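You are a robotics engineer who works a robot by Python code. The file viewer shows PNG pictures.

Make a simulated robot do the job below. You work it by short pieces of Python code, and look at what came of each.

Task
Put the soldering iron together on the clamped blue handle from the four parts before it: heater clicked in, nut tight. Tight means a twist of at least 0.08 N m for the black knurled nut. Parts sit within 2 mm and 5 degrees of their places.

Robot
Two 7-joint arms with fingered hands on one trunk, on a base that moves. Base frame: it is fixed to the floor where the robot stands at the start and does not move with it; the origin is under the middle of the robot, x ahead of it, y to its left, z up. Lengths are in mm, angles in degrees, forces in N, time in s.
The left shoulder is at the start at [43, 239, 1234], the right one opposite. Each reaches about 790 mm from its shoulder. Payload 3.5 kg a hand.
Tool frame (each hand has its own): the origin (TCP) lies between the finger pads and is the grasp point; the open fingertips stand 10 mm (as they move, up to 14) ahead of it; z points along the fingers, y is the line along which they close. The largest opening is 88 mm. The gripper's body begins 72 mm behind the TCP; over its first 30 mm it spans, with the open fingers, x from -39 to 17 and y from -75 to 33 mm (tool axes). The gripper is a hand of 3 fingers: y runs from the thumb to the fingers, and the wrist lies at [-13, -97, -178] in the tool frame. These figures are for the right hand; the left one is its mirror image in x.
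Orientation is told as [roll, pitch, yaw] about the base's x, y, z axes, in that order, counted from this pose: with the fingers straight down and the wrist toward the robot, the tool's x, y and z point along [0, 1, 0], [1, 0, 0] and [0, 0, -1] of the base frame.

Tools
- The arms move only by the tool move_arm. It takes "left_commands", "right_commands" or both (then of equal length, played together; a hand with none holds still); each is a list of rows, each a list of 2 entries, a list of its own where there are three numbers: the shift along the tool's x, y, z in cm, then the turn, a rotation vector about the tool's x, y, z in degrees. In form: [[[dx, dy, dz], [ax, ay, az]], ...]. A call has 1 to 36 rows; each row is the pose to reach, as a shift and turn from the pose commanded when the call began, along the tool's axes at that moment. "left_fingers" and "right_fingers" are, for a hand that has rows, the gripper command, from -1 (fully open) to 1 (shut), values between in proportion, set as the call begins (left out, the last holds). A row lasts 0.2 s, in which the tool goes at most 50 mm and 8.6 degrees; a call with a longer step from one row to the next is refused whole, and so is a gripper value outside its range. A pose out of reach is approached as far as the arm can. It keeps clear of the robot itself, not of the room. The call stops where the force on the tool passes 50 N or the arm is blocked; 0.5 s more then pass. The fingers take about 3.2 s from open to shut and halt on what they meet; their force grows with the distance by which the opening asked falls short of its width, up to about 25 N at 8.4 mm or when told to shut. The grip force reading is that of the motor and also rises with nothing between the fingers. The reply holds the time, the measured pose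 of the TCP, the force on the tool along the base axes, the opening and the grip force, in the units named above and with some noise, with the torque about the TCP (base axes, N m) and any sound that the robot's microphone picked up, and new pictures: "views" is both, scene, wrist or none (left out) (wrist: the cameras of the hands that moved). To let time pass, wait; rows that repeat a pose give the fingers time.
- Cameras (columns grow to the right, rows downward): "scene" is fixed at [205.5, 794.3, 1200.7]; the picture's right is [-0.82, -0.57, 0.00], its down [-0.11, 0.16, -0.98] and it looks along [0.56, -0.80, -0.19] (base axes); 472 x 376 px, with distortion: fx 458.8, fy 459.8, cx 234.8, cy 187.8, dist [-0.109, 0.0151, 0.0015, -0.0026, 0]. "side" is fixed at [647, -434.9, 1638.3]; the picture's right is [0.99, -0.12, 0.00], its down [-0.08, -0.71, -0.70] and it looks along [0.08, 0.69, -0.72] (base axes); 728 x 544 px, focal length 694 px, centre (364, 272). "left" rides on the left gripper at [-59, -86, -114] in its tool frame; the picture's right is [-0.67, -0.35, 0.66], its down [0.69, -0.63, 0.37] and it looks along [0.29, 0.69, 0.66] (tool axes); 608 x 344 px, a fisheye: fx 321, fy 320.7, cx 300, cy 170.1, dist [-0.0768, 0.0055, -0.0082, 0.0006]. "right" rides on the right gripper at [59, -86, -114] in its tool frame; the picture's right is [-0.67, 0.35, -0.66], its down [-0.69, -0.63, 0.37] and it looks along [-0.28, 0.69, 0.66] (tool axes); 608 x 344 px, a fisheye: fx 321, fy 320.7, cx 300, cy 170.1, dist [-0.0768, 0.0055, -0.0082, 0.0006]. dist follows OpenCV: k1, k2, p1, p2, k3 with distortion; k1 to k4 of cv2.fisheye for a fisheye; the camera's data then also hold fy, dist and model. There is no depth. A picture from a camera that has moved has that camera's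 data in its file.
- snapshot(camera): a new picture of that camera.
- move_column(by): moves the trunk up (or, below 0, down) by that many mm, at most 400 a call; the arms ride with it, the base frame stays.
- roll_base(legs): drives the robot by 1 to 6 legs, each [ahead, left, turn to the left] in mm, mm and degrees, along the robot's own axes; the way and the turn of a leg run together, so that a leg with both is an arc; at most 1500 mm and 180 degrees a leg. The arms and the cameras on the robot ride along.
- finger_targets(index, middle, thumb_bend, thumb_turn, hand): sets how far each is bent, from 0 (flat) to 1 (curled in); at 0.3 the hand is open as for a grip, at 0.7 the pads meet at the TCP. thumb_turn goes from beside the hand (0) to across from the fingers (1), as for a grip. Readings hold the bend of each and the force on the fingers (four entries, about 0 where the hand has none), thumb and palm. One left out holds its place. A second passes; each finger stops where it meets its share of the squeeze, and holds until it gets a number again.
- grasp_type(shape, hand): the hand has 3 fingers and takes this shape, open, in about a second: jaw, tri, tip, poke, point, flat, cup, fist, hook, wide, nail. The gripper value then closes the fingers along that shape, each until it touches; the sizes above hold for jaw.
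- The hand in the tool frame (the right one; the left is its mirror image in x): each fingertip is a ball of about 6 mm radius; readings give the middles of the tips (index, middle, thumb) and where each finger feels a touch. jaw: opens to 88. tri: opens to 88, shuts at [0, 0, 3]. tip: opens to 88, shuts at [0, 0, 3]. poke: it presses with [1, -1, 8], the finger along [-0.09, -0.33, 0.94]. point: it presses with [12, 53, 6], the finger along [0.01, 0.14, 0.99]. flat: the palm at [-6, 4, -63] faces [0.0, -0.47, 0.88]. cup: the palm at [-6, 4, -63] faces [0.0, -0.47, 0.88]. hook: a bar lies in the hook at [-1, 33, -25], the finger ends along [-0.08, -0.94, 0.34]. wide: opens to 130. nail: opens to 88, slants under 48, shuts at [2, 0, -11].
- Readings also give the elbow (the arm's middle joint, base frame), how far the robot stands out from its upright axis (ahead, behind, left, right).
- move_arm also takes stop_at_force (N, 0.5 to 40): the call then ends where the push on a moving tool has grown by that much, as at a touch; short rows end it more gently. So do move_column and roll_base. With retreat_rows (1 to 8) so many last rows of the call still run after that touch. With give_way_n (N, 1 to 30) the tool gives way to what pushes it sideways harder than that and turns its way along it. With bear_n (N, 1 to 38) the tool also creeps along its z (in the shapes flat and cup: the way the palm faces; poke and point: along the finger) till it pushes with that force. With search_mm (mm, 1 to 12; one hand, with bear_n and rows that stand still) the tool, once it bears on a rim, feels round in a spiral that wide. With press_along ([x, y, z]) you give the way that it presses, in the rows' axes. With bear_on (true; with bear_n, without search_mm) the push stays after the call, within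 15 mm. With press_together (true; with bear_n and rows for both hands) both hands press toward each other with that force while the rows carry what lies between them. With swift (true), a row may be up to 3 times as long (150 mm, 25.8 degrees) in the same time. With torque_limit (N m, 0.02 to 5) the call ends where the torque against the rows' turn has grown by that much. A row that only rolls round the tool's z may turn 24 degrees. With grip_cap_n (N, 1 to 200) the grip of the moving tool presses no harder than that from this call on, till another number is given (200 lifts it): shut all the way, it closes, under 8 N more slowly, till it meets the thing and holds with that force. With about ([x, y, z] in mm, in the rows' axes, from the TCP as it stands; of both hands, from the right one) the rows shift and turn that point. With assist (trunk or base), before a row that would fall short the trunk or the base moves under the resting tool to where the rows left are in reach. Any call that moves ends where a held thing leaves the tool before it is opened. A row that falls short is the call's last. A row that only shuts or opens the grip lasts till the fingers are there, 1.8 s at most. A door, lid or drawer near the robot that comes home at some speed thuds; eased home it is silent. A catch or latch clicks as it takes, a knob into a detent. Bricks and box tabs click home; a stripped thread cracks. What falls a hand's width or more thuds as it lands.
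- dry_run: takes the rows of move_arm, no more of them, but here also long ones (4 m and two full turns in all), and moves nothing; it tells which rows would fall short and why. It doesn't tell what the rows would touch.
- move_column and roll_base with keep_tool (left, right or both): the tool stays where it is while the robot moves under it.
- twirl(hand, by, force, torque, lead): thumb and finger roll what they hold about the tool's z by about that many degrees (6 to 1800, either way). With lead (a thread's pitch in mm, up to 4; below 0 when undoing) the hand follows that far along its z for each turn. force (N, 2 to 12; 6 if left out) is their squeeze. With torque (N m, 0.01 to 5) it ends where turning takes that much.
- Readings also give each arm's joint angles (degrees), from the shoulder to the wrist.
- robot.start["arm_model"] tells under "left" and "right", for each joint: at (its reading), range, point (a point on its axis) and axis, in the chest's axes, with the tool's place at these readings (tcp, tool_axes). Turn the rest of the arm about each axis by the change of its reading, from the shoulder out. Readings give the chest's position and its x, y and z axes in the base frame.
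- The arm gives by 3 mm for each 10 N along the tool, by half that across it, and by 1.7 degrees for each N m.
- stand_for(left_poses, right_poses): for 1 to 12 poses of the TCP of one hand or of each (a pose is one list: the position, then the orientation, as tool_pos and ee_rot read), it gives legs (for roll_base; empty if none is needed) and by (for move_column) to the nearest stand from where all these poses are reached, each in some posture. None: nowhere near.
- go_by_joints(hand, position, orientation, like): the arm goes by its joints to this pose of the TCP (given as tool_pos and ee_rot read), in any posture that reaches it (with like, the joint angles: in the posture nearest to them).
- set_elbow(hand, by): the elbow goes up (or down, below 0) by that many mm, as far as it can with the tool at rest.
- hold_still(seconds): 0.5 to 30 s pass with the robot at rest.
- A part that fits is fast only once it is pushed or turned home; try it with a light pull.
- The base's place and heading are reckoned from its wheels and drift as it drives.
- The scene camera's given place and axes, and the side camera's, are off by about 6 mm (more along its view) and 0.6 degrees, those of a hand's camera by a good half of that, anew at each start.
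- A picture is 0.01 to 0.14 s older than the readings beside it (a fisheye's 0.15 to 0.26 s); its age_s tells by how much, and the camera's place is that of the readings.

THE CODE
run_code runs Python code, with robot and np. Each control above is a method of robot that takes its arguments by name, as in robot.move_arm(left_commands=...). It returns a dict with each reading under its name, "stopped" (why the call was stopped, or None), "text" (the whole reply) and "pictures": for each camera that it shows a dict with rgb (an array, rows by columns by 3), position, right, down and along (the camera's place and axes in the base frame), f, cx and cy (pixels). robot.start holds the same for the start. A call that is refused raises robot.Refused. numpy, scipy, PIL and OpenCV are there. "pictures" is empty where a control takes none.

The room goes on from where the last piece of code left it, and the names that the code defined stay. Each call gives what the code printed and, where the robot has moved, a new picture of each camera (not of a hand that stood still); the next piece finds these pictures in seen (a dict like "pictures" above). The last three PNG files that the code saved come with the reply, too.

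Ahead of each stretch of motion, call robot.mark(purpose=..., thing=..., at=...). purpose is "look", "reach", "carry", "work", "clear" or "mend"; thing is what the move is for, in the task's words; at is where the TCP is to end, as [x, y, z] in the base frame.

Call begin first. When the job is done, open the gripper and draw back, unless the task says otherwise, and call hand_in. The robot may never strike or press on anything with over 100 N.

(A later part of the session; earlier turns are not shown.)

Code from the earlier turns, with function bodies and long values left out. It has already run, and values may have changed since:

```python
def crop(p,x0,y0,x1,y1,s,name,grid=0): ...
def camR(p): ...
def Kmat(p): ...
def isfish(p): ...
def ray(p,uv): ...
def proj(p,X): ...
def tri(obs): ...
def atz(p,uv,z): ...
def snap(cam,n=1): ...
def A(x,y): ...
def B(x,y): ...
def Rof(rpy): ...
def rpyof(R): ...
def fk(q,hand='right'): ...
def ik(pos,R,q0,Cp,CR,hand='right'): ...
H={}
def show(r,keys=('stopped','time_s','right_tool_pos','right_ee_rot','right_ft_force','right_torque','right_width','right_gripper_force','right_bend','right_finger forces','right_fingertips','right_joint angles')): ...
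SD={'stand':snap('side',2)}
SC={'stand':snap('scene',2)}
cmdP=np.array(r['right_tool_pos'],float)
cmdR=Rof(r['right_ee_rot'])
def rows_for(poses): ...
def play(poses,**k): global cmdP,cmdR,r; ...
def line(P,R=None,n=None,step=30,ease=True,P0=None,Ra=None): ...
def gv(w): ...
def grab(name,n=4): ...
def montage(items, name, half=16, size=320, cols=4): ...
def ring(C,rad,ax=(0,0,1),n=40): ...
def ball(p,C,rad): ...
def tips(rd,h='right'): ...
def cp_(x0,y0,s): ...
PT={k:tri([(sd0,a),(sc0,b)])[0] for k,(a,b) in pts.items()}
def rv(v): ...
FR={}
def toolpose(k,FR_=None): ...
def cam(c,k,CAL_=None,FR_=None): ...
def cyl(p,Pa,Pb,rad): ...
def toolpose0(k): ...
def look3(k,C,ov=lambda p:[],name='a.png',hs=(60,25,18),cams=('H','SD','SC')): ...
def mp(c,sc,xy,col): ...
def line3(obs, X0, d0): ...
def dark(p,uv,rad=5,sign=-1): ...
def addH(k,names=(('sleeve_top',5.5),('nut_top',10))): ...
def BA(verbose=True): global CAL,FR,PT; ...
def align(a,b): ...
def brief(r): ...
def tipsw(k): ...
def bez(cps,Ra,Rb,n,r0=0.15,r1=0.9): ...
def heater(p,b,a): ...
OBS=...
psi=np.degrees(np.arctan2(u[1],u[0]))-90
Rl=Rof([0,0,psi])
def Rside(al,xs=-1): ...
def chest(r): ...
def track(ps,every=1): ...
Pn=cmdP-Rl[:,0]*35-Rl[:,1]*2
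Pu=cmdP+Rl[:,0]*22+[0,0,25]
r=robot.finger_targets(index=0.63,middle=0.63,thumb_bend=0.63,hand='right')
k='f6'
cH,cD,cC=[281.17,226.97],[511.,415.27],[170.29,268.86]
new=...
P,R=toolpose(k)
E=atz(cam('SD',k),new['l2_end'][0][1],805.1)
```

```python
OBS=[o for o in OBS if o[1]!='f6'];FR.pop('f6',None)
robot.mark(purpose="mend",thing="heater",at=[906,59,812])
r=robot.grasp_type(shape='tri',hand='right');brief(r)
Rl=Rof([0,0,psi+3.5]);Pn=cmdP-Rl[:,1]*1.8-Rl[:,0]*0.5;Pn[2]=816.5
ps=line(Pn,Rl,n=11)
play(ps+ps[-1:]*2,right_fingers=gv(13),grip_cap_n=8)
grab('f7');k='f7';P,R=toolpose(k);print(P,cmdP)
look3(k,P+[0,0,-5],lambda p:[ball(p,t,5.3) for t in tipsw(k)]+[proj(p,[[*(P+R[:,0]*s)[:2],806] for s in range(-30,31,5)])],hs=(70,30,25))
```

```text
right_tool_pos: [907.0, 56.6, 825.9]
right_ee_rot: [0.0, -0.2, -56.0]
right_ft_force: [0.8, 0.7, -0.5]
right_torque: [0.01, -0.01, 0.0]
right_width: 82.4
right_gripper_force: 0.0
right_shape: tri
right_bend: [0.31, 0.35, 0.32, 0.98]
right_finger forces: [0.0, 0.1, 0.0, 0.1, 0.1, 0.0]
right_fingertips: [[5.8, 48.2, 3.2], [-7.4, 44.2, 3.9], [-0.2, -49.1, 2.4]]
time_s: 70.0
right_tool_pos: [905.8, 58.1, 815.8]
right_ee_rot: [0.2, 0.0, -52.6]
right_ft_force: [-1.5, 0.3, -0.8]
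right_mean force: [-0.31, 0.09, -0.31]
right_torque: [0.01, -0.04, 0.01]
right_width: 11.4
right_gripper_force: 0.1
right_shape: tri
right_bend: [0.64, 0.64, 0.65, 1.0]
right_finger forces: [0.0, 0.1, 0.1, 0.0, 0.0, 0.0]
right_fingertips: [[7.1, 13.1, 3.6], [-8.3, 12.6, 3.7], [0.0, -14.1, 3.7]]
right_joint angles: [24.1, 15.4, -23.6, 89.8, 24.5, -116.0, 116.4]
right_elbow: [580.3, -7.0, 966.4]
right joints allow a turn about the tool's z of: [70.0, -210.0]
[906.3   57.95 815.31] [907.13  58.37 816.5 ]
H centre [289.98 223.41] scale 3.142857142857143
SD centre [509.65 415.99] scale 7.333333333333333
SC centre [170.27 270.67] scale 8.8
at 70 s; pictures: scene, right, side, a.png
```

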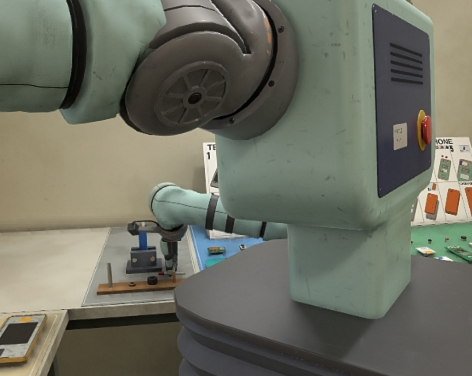

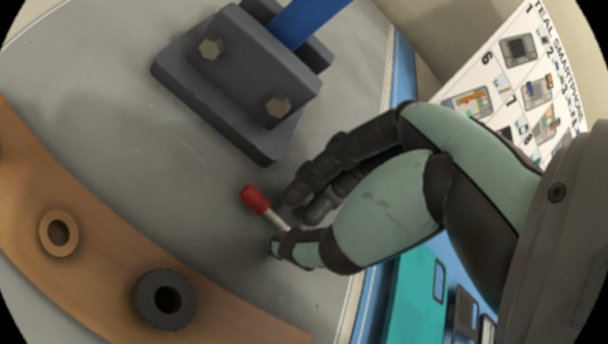

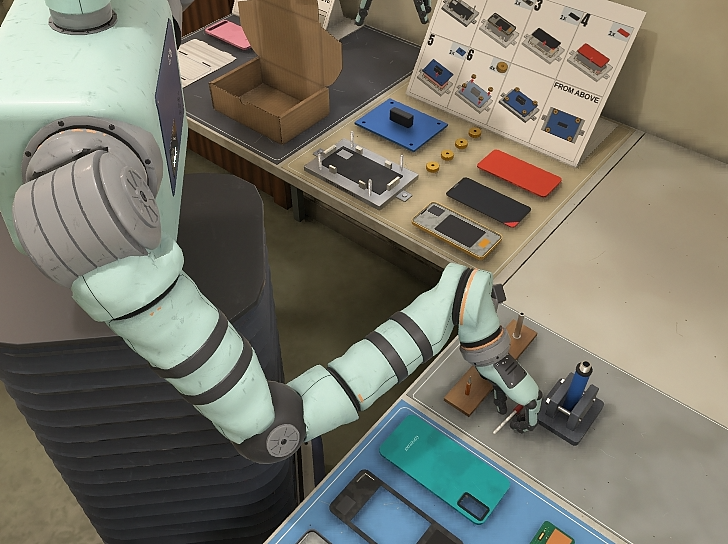

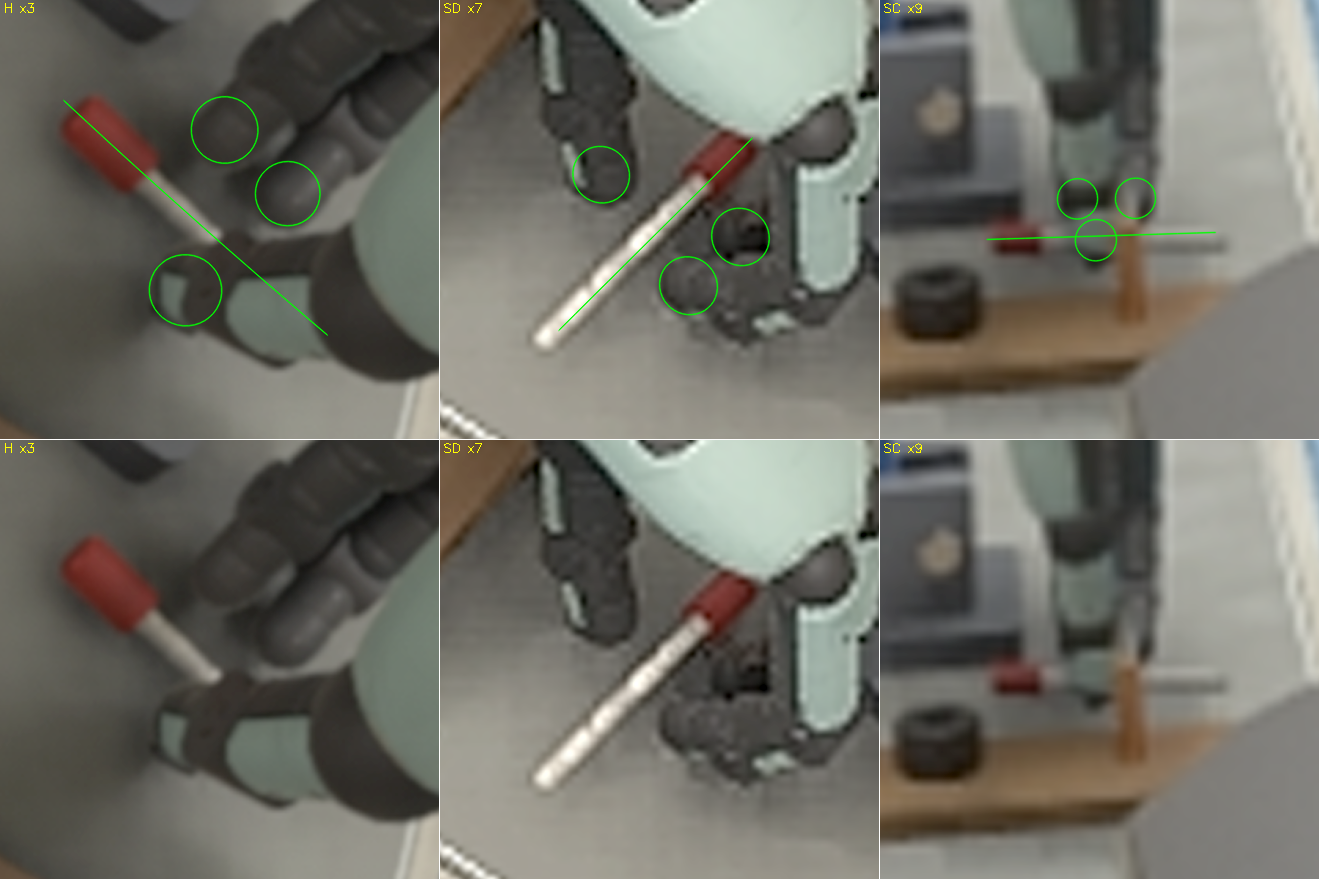

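```python
play([(cmdP+[0,0,-2.5]-Rl[:,0]*0.5,cmdR)],stop_at_force=2)
play([(cmdP,cmdR)]*5,bear_n=2)
play([(cmdP,cmdR)]*8,bear_n=2,right_fingers=1,grip_cap_n=7)
grab('f8',2)
Pn=cmdP+[0,0,9]
play([(cmdP+[0,0,4],cmdR),(Pn,cmdR),(Pn,cmdR),(Pn,cmdR)]);grab('f9')
montage([(H[q],(280,215),q,[],70) for q in('f7','f8','f9')]+[(SC[q],(168,268),q,[],22) for q in('f7','f8','f9')],'a.png',size=440,cols=3)
```

```text
time_s: 70.6
right_tool_pos: [905.7, 58.0, 812.1]
right_ee_rot: [0.2, 0.0, -52.6]
right_ft_force: [-0.6, 0.4, 1.2]
right_torque: [0.01, 0.01, -0.01]
right_width: 11.4
right_gripper_force: 0.2
right_shape: tri
right_bend: [0.64, 0.64, 0.65, 1.0]
right_finger forces: [0.0, 0.0, 0.0, 0.0, 0.7, 0.0]
right_fingertips: [[7.1, 13.1, 3.6], [-8.3, 12.6, 3.7], [0.0, -14.1, 3.7]]
right_touch: [-, -, [3.7, -15.9, 9.7]]
right_joint angles: [23.9, 15.5, -23.8, 89.7, 24.3, -115.5, 116.4]
right_elbow: [583.1, -12.5, 963.0]
right joints allow a turn about the tool's z of: [70.0, -210.0]
time_s: 72.1
right_tool_pos: [905.7, 58.2, 811.8]
right_ee_rot: [0.3, 0.0, -52.6]
right_ft_force: [-0.5, -0.1, 4.1]
right_mean force: [-0.02, 0.01, 1.92]
right_torque: [0.05, 0.03, -0.02]
right_width: 13.2
right_gripper_force: 0.0
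right_shape: tri
right_bend: [0.64, 0.64, 0.65, 1.0]
right_finger forces: [0.0, 0.1, 0.0, 0.0, 3.0, 0.0]
right_fingertips: [[7.1, 13.1, 3.6], [-7.0, 13.3, 2.9], [0.0, -14.1, 3.7]]
right_touch: [-, -, [2.7, -16.0, 9.7]]
right_joint angles: [23.9, 15.5, -23.8, 89.5, 24.3, -115.4, 116.4]
right_elbow: [580.6, -10.8, 963.3]
right joints allow a turn about the tool's z of: [70.0, -200.0]
time_s: 74.4
right_tool_pos: [906.0, 58.5, 813.6]
right_ee_rot: [0.3, 0.0, -52.6]
right_ft_force: [1.3, -0.3, 3.1]
right_mean force: [0.01, -0.06, 2.77]
right_torque: [0.01, -0.01, -0.02]
right_width: 0.0
right_gripper_force: 5.2
right_shape: tri
right_bend: [0.69, 0.71, 0.7, 1.0]
right_finger forces: [3.9, 0.0, 0.0, 0.1, 6.0, 0.1]
right_fingertips: [[7.1, 1.7, 3.3], [-7.2, 2.6, 3.3], [-0.1, -3.6, 2.8]]
right_touch: [[5.1, -1.4, 5.4], -, [-0.6, -1.1, 5.2]]
right_joint angles: [24.0, 15.3, -23.6, 89.8, 24.4, -115.9, 116.3]
right_elbow: [583.7, -8.1, 966.2]
right joints allow a turn about the tool's z of: [70.0, -200.0]
time_s: 75.7
right_tool_pos: [906.8, 58.0, 822.5]
right_ee_rot: [0.2, 0.0, -52.6]
right_ft_force: [0.4, -0.4, -0.6]
right_mean force: [-0.05, -0.05, -0.11]
right_torque: [0.0, -0.03, -0.01]
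right_width: 0.0
right_gripper_force: 3.0
right_shape: tri
right_bend: [0.7, 0.71, 0.7, 1.0]
right_finger forces: [0.0, 0.0, 0.0, 0.1, 0.0, 0.0]
right_fingertips: [[6.8, 0.3, 2.3], [-8.2, 2.9, 2.5], [-0.8, -3.0, 2.6]]
right_joint angles: [23.8, 14.9, -22.6, 91.2, 24.8, -117.6, 115.9]
right_elbow: [580.0, -6.2, 963.1]
right joints allow a turn about the tool's z of: [70.0, -320.0]
at 78 s; pictures: scene, right, side, a.png
```

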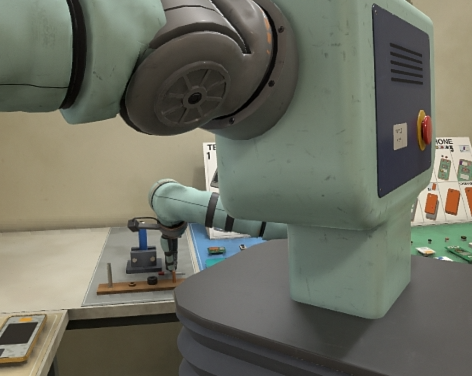

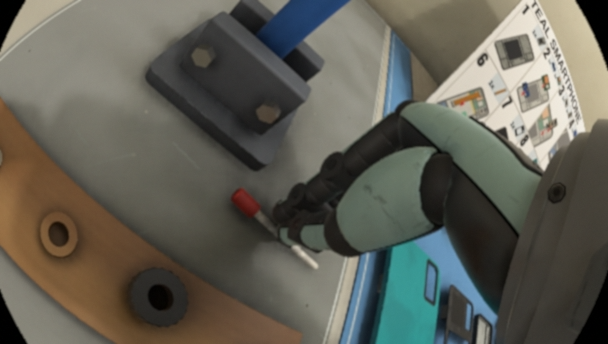

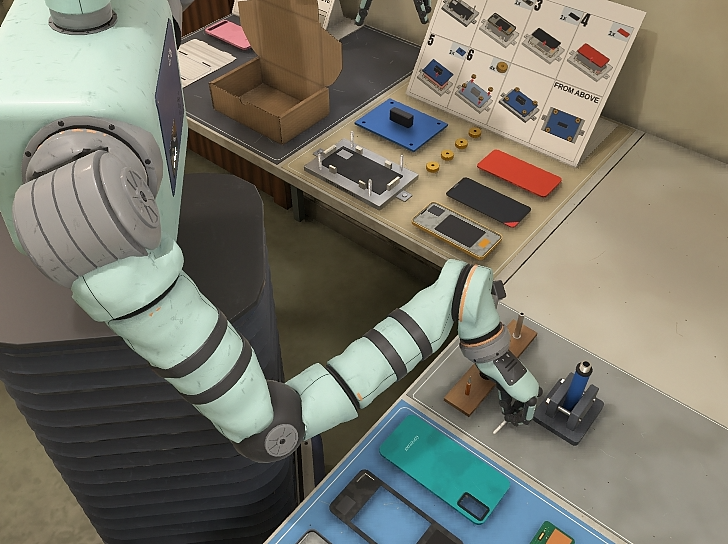

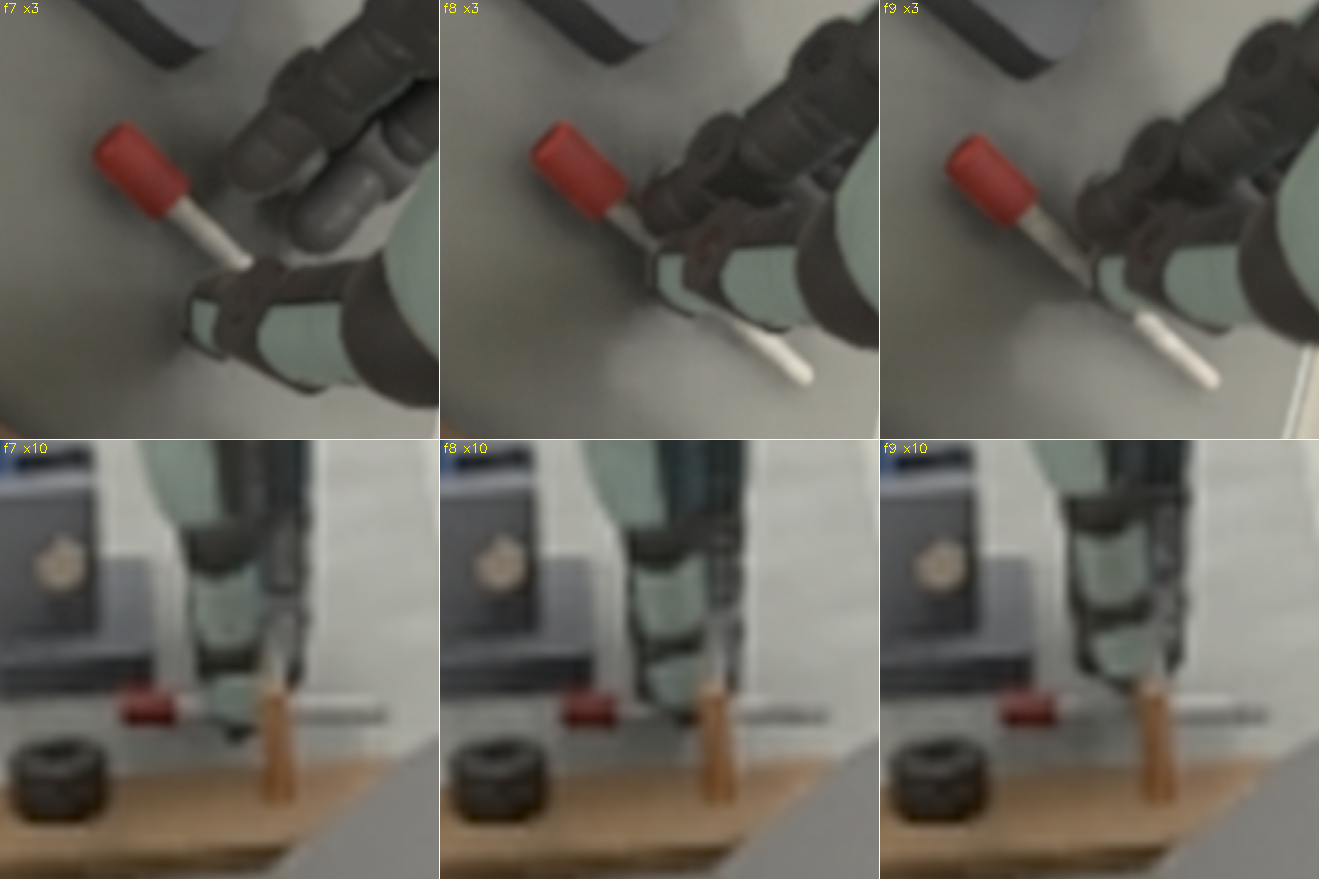

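```python
Rl2=Rl@rv([3,0,2])
Pn=np.array([906.6,58.4,812.6])
ps=line(Pn,Rl2,n=4)
play([(cmdP,cmdR)]*2+ps,right_fingers=gv(11),stop_at_force=2.5,grip_cap_n=8)
r=robot.finger_targets(index=0.695,middle=0.70,thumb_bend=0.70,hand='right');brief(r)
grab('g0',2)
montage([(H[q],(280,215),q,[],70) for q in('g0',)]+[(SC[q],(168,268),q,[],22) for q in('g0',)]+[(SD[q],(510,416),q,[],30) for q in('g0',)],'a.png',size=440,cols=3)
```

```text
time_s: 80.5
right_tool_pos: [905.9, 57.2, 811.3]
right_ee_rot: [-0.5, 3.1, -53.9]
right_ft_force: [0.2, 0.5, 1.3]
right_torque: [-0.02, -0.05, -0.03]
right_width: 11.9
right_gripper_force: 0.1
right_shape: tri
right_bend: [0.65, 0.65, 0.65, 1.0]
right_finger forces: [1.0, 0.0, 0.0, 0.1, 0.1, 0.1]
right_fingertips: [[7.4, 12.1, 3.5], [-7.6, 10.6, 2.7], [0.1, -11.0, 1.9]]
right_touch: [[3.5, 13.6, 10.1], -, -]
right_joint angles: [24.6, 13.9, -20.8, 88.4, 26.6, -117.3, 115.5]
right_elbow: [584.3, -2.8, 962.3]
right joints allow a turn about the tool's z of: [70.0, -190.0]
right_tool_pos: [906.1, 57.2, 811.4]
right_ee_rot: [-0.3, 3.1, -53.7]
right_ft_force: [0.8, -0.2, 0.7]
right_mean force: [0.37, -0.25, 0.76]
right_torque: [0.02, -0.03, 0.0]
right_width: 1.8
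right_gripper_force: 0.5
right_shape: fingers
right_bend: [0.67, 0.7, 0.7, 1.0]
right_finger forces: [1.2, 0.2, 0.1, 0.0, 0.3, 0.0]
right_fingertips: [[5.4, 8.9, 2.8], [-8.8, 5.9, 2.9], [-0.3, -7.1, 2.5]]
right_touch: [[8.8, 10.2, 10.4], -, -]
at 82 s; pictures: scene, right, side, a.png
```

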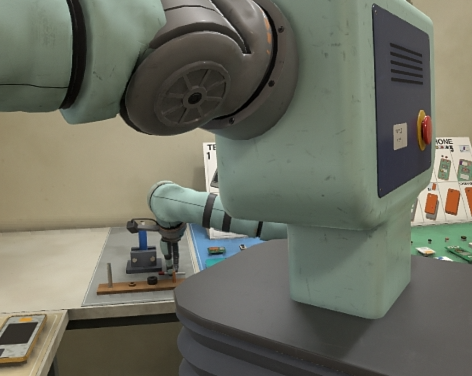

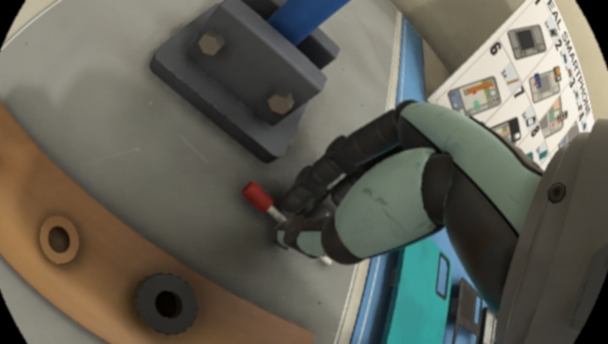

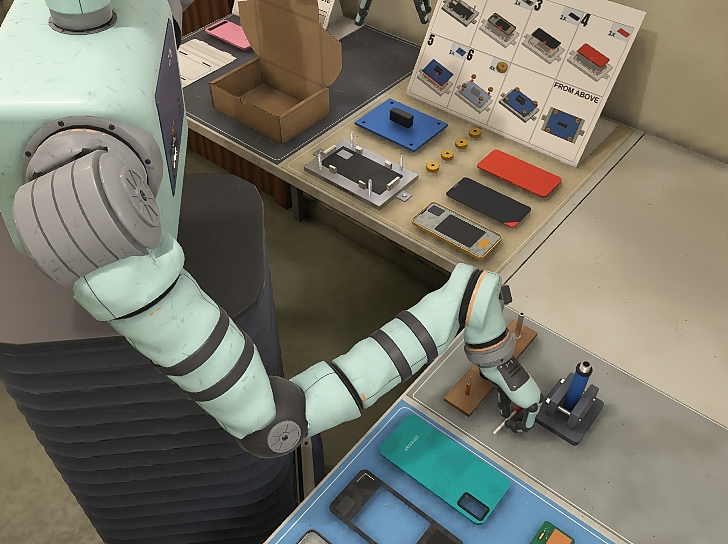

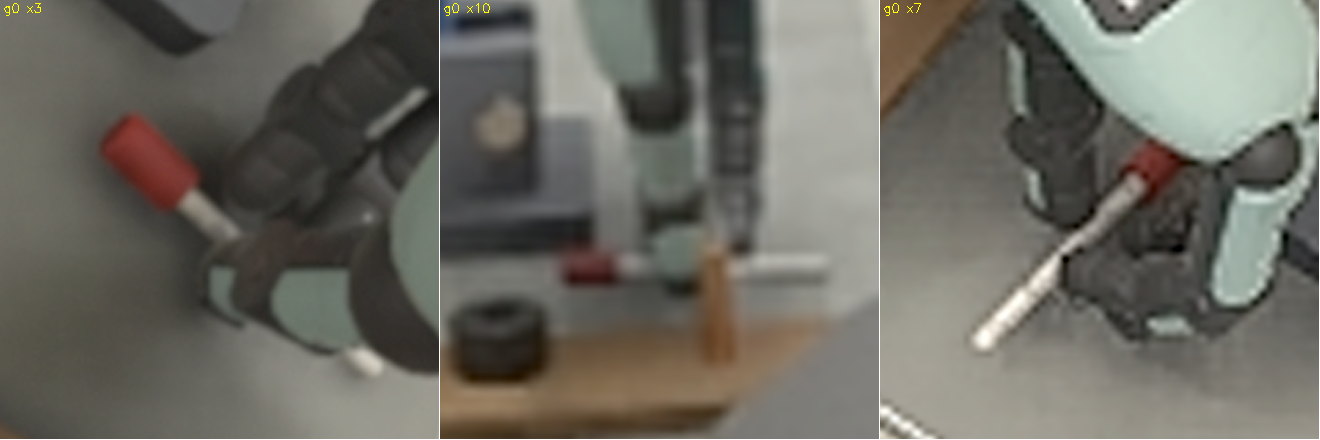

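```python
r=robot.finger_targets(index=0.705,hand='right');brief(r)
r=robot.hold_still(seconds=0.7);brief(r)
grab('g1',2)
def tri3(qs):
    montage(sum([[(H[q],(280,215),q,[],70),(SC[q],(168,268),q,[],22),(SD[q],(510,416),q,[],30)] for q in qs],[]),'a.png',size=440,cols=3)
tri3(['g1'])
```

```text
right_tool_pos: [906.7, 57.9, 812.3]
right_ee_rot: [-0.3, 3.1, -53.7]
right_ft_force: [-2.0, 0.0, 4.4]
right_mean force: [0.1, -0.17, 1.58]
right_torque: [0.0, -0.01, 0.0]
right_width: 0.0
right_gripper_force: 1.8
right_shape: fingers
right_bend: [0.7, 0.7, 0.7, 1.0]
right_finger forces: [1.9, 0.1, 0.0, 0.0, 2.3, 0.0]
right_fingertips: [[5.8, 4.6, 4.2], [-9.0, 5.3, 2.7], [-1.3, -7.7, 2.5]]
right_touch: [[6.6, 4.2, 8.8], -, [0.2, -2.7, 6.1]]
right_tool_pos: [907.8, 58.1, 813.6]
right_ee_rot: [-0.2, 3.1, -53.7]
right_ft_force: [0.7, 1.3, 4.0]
right_mean force: [-0.18, 1.19, 3.89]
right_torque: [0.06, -0.06, 0.05]
right_width: 0.0
right_gripper_force: 2.4
right_shape: fingers
right_bend: [0.68, 0.7, 0.69, 1.0]
right_finger forces: [3.7, 0.1, 0.0, 0.0, 0.1, 0.0]
right_fingertips: [[4.6, 4.9, 3.5], [-10.6, 6.4, 3.2], [0.2, -6.8, 3.2]]
right_touch: [[7.7, 7.2, 10.5], -, -]
at 85 s; pictures: scene, side, a.png
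```

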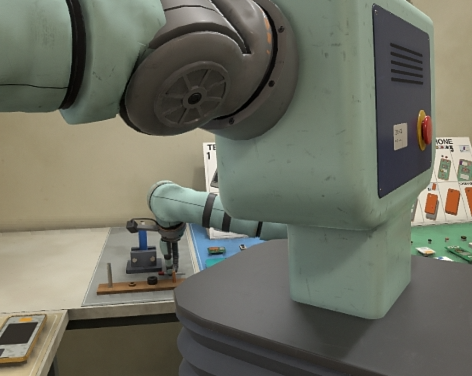

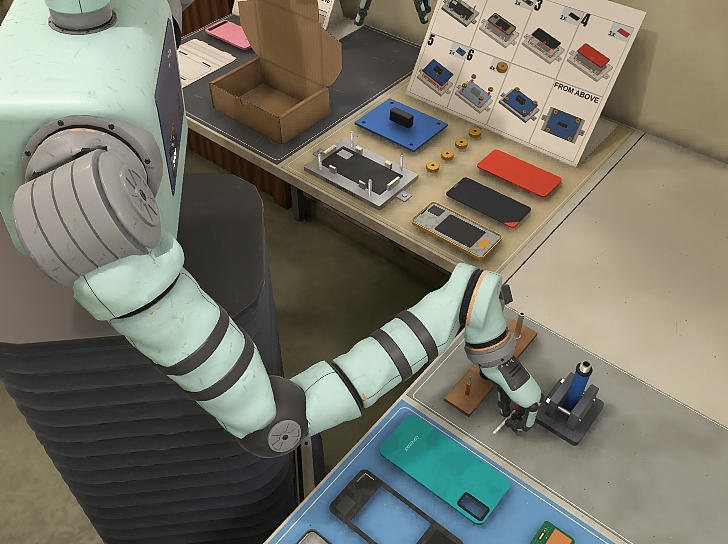

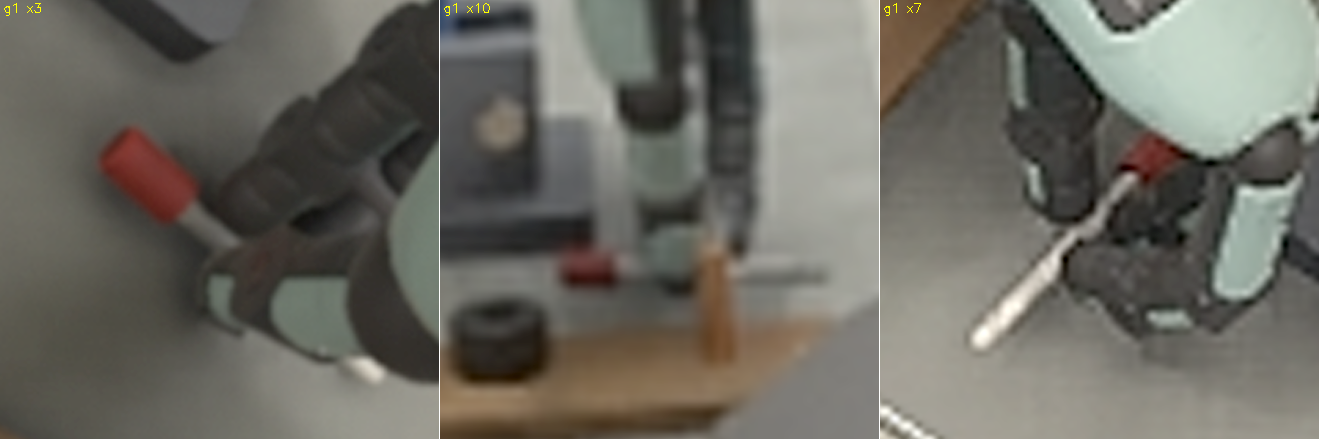

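```python
Rl=Rof([0,0,-54])
Pn=np.array([906.8,58.0,824.])-Rl[:,0]*8
robot.mark(purpose="mend",thing="heater",at=[900,53,798])
play([(cmdP+[0,0,1.5],cmdR),(cmdP+[0,0,2],cmdR),(cmdP+[0,0,5],cmdR)]+line(Pn,Rl,n=3,P0=cmdP+[0,0,5]),right_fingers=gv(20))
r=robot.grasp_type(shape='nail',hand='right')
ps=[(cmdP,cmdR)]*6+line(cmdP+[0,0,-15],n=6)
play(ps+ps[-1:]*1,right_fingers=gv(14))
grab('g2');k='g2';P,R=toolpose(k);print(P,cmdP)
look3(k,P+[0,0,0],lambda p:[ball(p,t,5.3) for t in tipsw(k)]+[proj(p,[[*(P+R[:,0]*s)[:2],805.7] for s in range(-30,31,5)])]+[proj(p,[*(P+R[:,0]*20)[:2],806.2])],hs=(70,30,25))
```

```text
time_s: 86.2
right_tool_pos: [900.0, 51.5, 823.0]
right_ee_rot: [-0.4, 0.4, -53.7]
right_ft_force: [0.6, -0.1, -0.9]
right_torque: [-0.02, 0.02, 0.01]
right_width: 20.1
right_gripper_force: 0.2
right_shape: tri
right_bend: [0.61, 0.61, 0.61, 1.0]
right_finger forces: [0.0, 0.1, 0.0, 0.0, 0.1, 0.0]
right_fingertips: [[7.4, 15.9, 3.4], [-7.7, 16.1, 3.1], [0.2, -16.8, 2.5]]
right_joint angles: [23.0, 14.1, -20.9, 92.0, 24.8, -119.5, 115.9]
right_elbow: [577.3, -3.9, 960.8]
right joints allow a turn about the tool's z of: [70.0, -320.0]
time_s: 92.0
right_tool_pos: [899.0, 51.6, 808.7]
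right_ee_rot: [-0.5, 0.4, -53.7]
right_ft_force: [0.3, 0.0, 0.2]
right_torque: [0.0, 0.01, -0.01]
right_width: 14.4
right_gripper_force: 0.1
right_shape: nail
right_bend: [0.72, 0.93, 0.5, 1.0]
right_finger forces: [0.0, 0.0, 0.0, 0.0, 0.0, 0.0]
right_fingertips: [[2.2, 12.8, -11.2], [-6.6, -2.7, -39.3], [1.5, -14.7, -11.3]]
right_joint angles: [22.7, 14.7, -22.2, 89.9, 23.5, -116.3, 116.0]
right_elbow: [576.2, -7.3, 958.7]
right joints allow a turn about the tool's z of: [70.0, -320.0]
[898.41  51.58 808.62] [900.33  53.3  809.  ]
H centre [296.58 220.71] scale 3.142857142857143
SD centre [505.13 421.21] scale 7.333333333333333
SC centre [174.71 271.18] scale 8.8
at 92 s; pictures: scene, right, side, a.png
```

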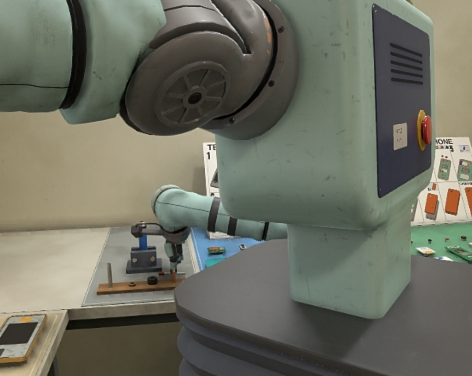

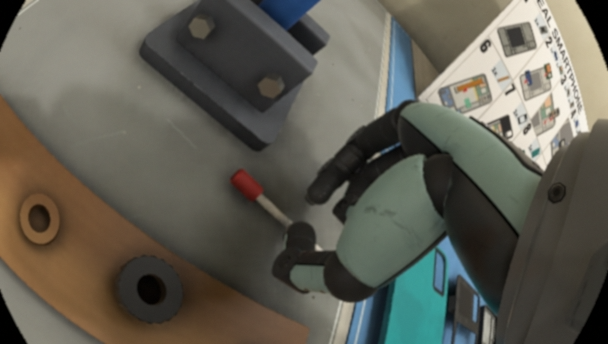

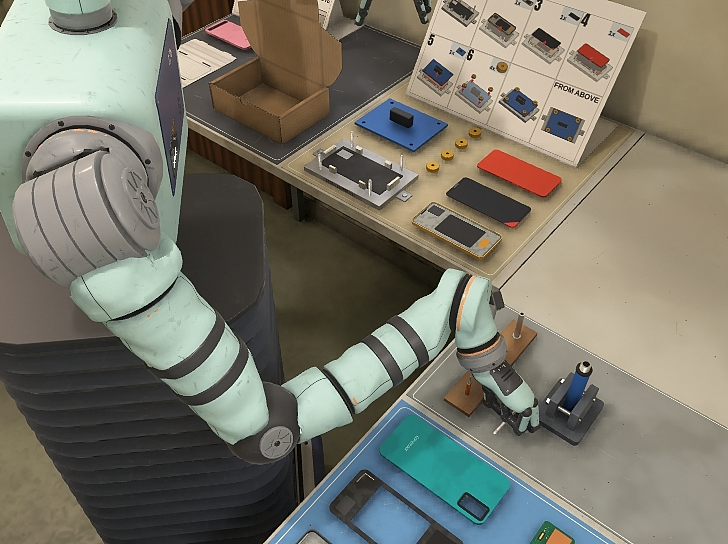

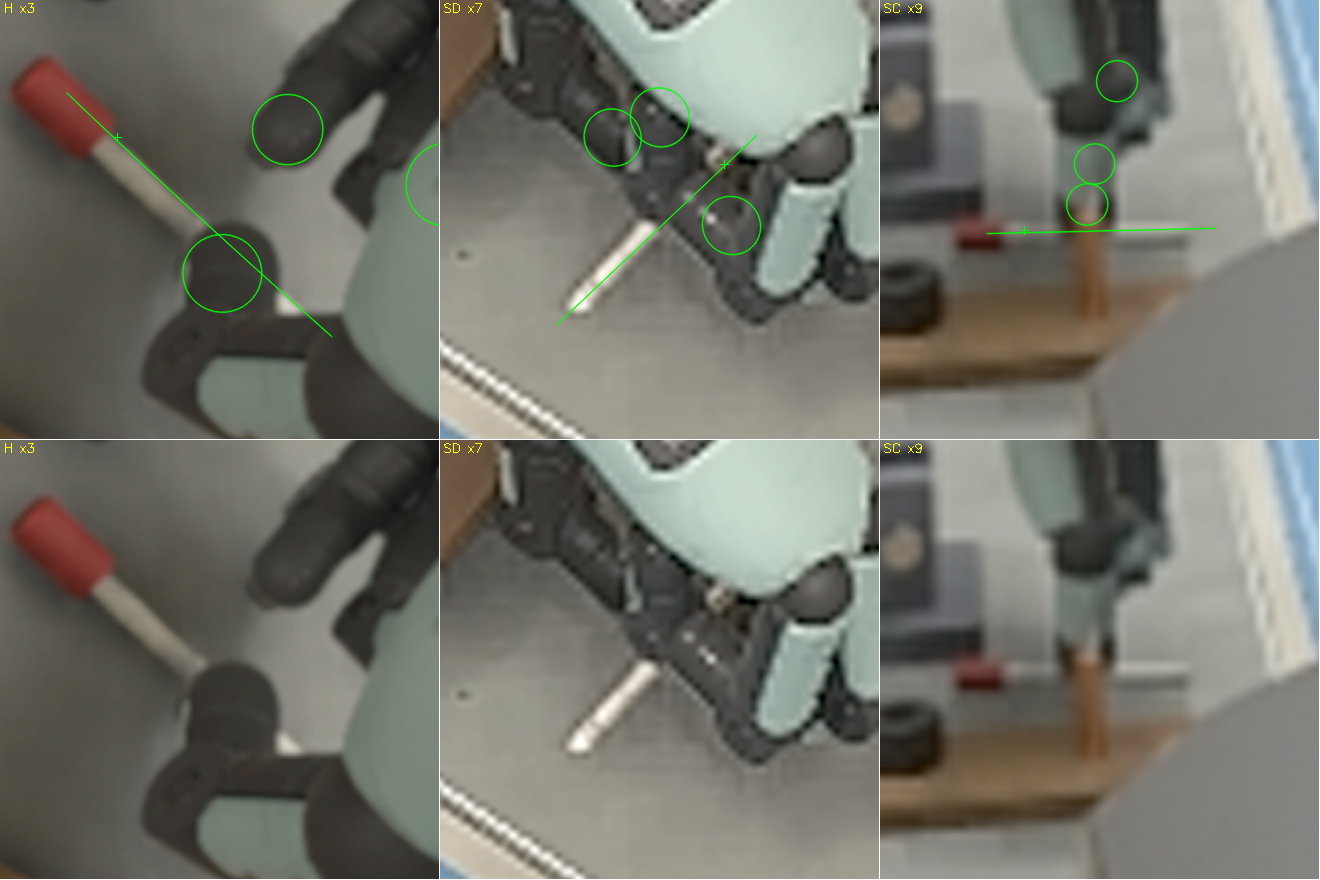

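```python
Rl=Rof([0,0,-51.5])
Pn=cmdP+Rl[:,0]*4.5+[0,0,-8.5]
play(line(Pn,Rl,n=2),stop_at_force=3)
play([(cmdP,cmdR)]*4,bear_n=3)
play([(cmdP,cmdR)]*9,bear_n=3,right_fingers=1,grip_cap_n=5)
grab('g3',2)
Pn=cmdP+[0,0,22]
play([(cmdP+[0,0,z],cmdR) for z in(4,10,17,22,22,22)]);grab('g4')
montage(sum([[(H[q],(280,205),q,[],70),(SC[q],(168,266),q,[],22),(SD[q],(510,412),q,[],30)] for q in('g3','g4')],[]),'a.png',size=440,cols=3)
```

```text
time_s: 92.8
right_tool_pos: [902.7, 53.6, 798.8]
right_ee_rot: [-0.4, 0.3, -51.3]
right_ft_force: [-0.9, 0.2, -0.1]
right_torque: [-0.01, 0.03, 0.01]
right_width: 14.4
right_gripper_force: 0.1
right_shape: nail
right_bend: [0.72, 0.93, 0.5, 1.0]
right_finger forces: [0.1, 0.0, 0.0, 0.1, 0.0, 0.0]
right_fingertips: [[2.2, 12.8, -11.2], [-6.6, -2.7, -39.3], [1.5, -14.7, -11.3]]
right_joint angles: [23.1, 16.0, -24.3, 88.3, 23.2, -112.2, 114.3]
right_elbow: [580.3, -9.8, 962.8]
right joints allow a turn about the tool's z of: [70.0, -190.0]
time_s: 93.9
right_tool_pos: [902.9, 54.3, 796.4]
right_ee_rot: [-0.3, 0.3, -51.2]
right_ft_force: [0.4, -0.9, 4.0]
right_mean force: [-0.33, -0.19, 1.44]
right_torque: [0.01, -0.01, -0.04]
right_width: 14.6
right_gripper_force: 0.1
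right_shape: nail
right_bend: [0.72, 0.93, 0.5, 1.0]
right_finger forces: [2.8, 0.1, 0.0, 0.0, 0.9, 0.0]
right_fingertips: [[2.2, 12.8, -11.2], [-6.6, -2.7, -39.3], [1.5, -14.7, -11.3]]
right_touch: [[4.9, 9.8, -4.3], -, [-1.1, -9.0, -5.1]]
right_joint angles: [23.1, 16.0, -24.5, 87.9, 23.0, -111.7, 114.3]
right_elbow: [578.9, -10.9, 962.1]
right joints allow a turn about the tool's z of: [70.0, -190.0]
time_s: 96.7
right_tool_pos: [903.1, 54.3, 796.2]
right_ee_rot: [-0.3, 0.4, -51.3]
right_ft_force: [-0.1, -1.9, 3.0]
right_mean force: [-0.39, -0.67, 2.79]
right_torque: [0.01, 0.02, -0.02]
right_width: 0.1
right_gripper_force: 5.6
right_shape: nail
right_bend: [0.76, 0.99, 0.52, 1.0]
right_finger forces: [5.2, 0.0, 0.0, 0.0, 4.6, 0.1]
right_fingertips: [[3.3, 3.4, -11.3], [-6.7, -3.3, -46.3], [2.1, -6.5, -12.2]]
right_touch: [[3.5, 2.0, -9.4], -, [1.4, -3.2, -8.8]]
right_joint angles: [23.1, 16.0, -24.4, 87.8, 22.9, -111.6, 114.2]
right_elbow: [577.0, -11.4, 962.9]
right joints allow a turn about the tool's z of: [70.0, -190.0]
time_s: 98.0
right_tool_pos: [902.6, 54.8, 817.2]
right_ee_rot: [-0.4, 0.4, -51.1]
right_ft_force: [-0.1, 0.3, -0.6]
right_mean force: [0.0, 0.02, 0.1]
right_torque: [-0.01, -0.01, -0.01]
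right_width: 0.0
right_gripper_force: 4.5
right_shape: nail
right_bend: [0.76, 0.99, 0.53, 1.0]
right_finger forces: [3.6, 0.0, 0.1, 0.0, 3.2, 0.0]
right_fingertips: [[3.3, 3.4, -11.3], [-6.7, -3.3, -46.3], [2.1, -6.5, -12.2]]
right_touch: [[2.3, 0.1, -7.7], -, [1.9, -3.0, -7.7]]
right_joint angles: [22.9, 14.9, -21.9, 91.5, 24.1, -116.2, 113.3]
right_elbow: [577.2, -8.0, 959.7]
right joints allow a turn about the tool's z of: [70.0, -320.0]
at 98 s; pictures: scene, right, side, a.png
```

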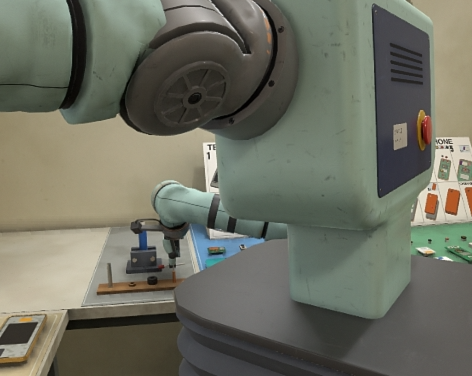

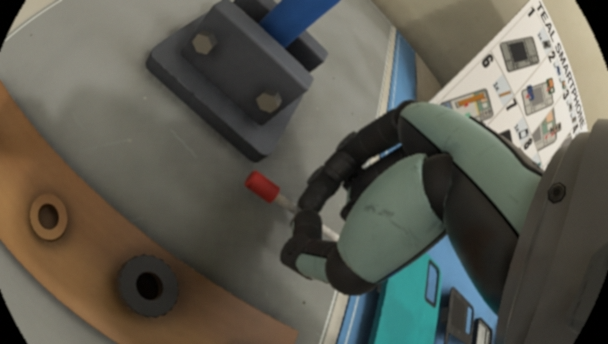

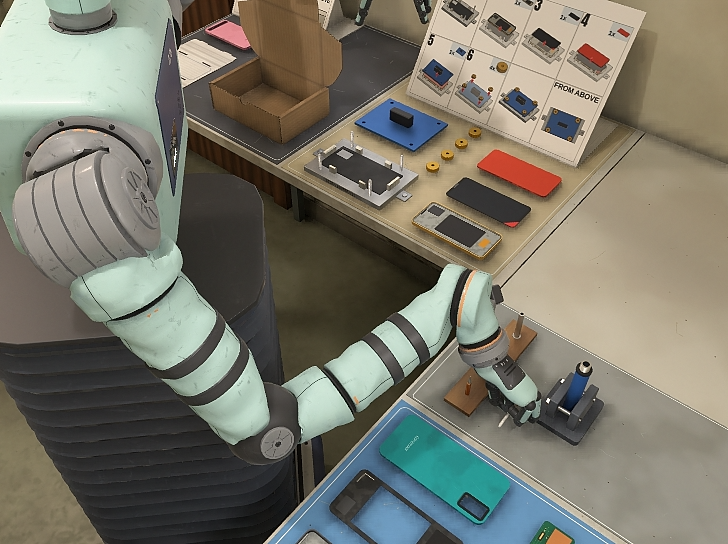

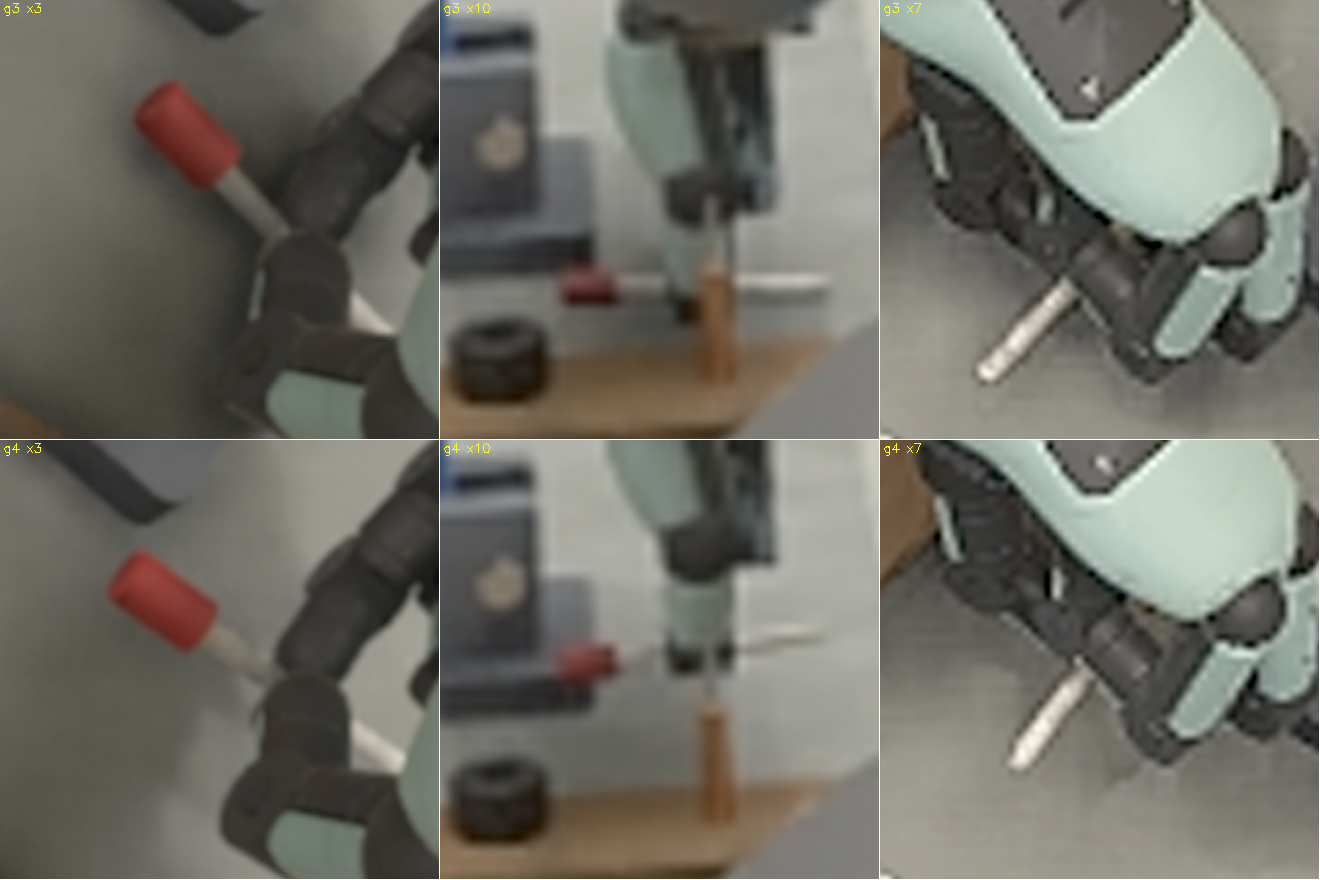

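```python
r=robot.hold_still(seconds=2);brief(r);grab('g5',2)
r=robot.hold_still(seconds=2);brief(r);grab('g6',2)
montage([(H[q],(280,205),q,[],60) for q in('g4','g5','g6')]+[(SC[q],(168,266),q,[],22) for q in('g4','g5','g6')],'a.png',size=440,cols=3)
```

```text
right_tool_pos: [902.6, 54.7, 817.1]
right_ee_rot: [-0.4, 0.4, -51.1]
right_ft_force: [-0.1, 0.8, 0.1]
right_mean force: [0.0, -0.11, -0.04]
right_torque: [-0.04, 0.03, -0.01]
right_width: 0.0
right_gripper_force: 5.0
right_shape: nail
right_bend: [0.76, 0.99, 0.53, 1.0]
right_finger forces: [4.0, 0.0, 0.0, 0.0, 3.8, 0.0]
right_fingertips: [[2.6, 4.7, -11.0], [-7.4, -2.2, -47.9], [3.4, -6.6, -12.1]]
right_touch: [[1.9, 0.0, -7.2], -, [2.6, -3.7, -7.4]]
right_tool_pos: [902.6, 54.7, 817.1]
right_ee_rot: [-0.4, 0.4, -51.1]
right_ft_force: [-0.4, -0.5, -0.5]
right_mean force: [0.08, -0.14, -0.01]
right_torque: [0.0, -0.05, 0.01]
right_width: 0.0
right_gripper_force: 5.4
right_shape: nail
right_bend: [0.76, 0.99, 0.53, 1.0]
right_finger forces: [4.0, 0.0, 0.0, 0.1, 3.6, 0.0]
right_fingertips: [[2.4, 4.2, -10.3], [-7.4, -2.2, -47.9], [3.5, -7.5, -10.6]]
right_touch: [[1.6, -0.1, -7.2], -, [1.6, -3.2, -7.6]]
at 102 s; pictures: scene, side, a.png
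```

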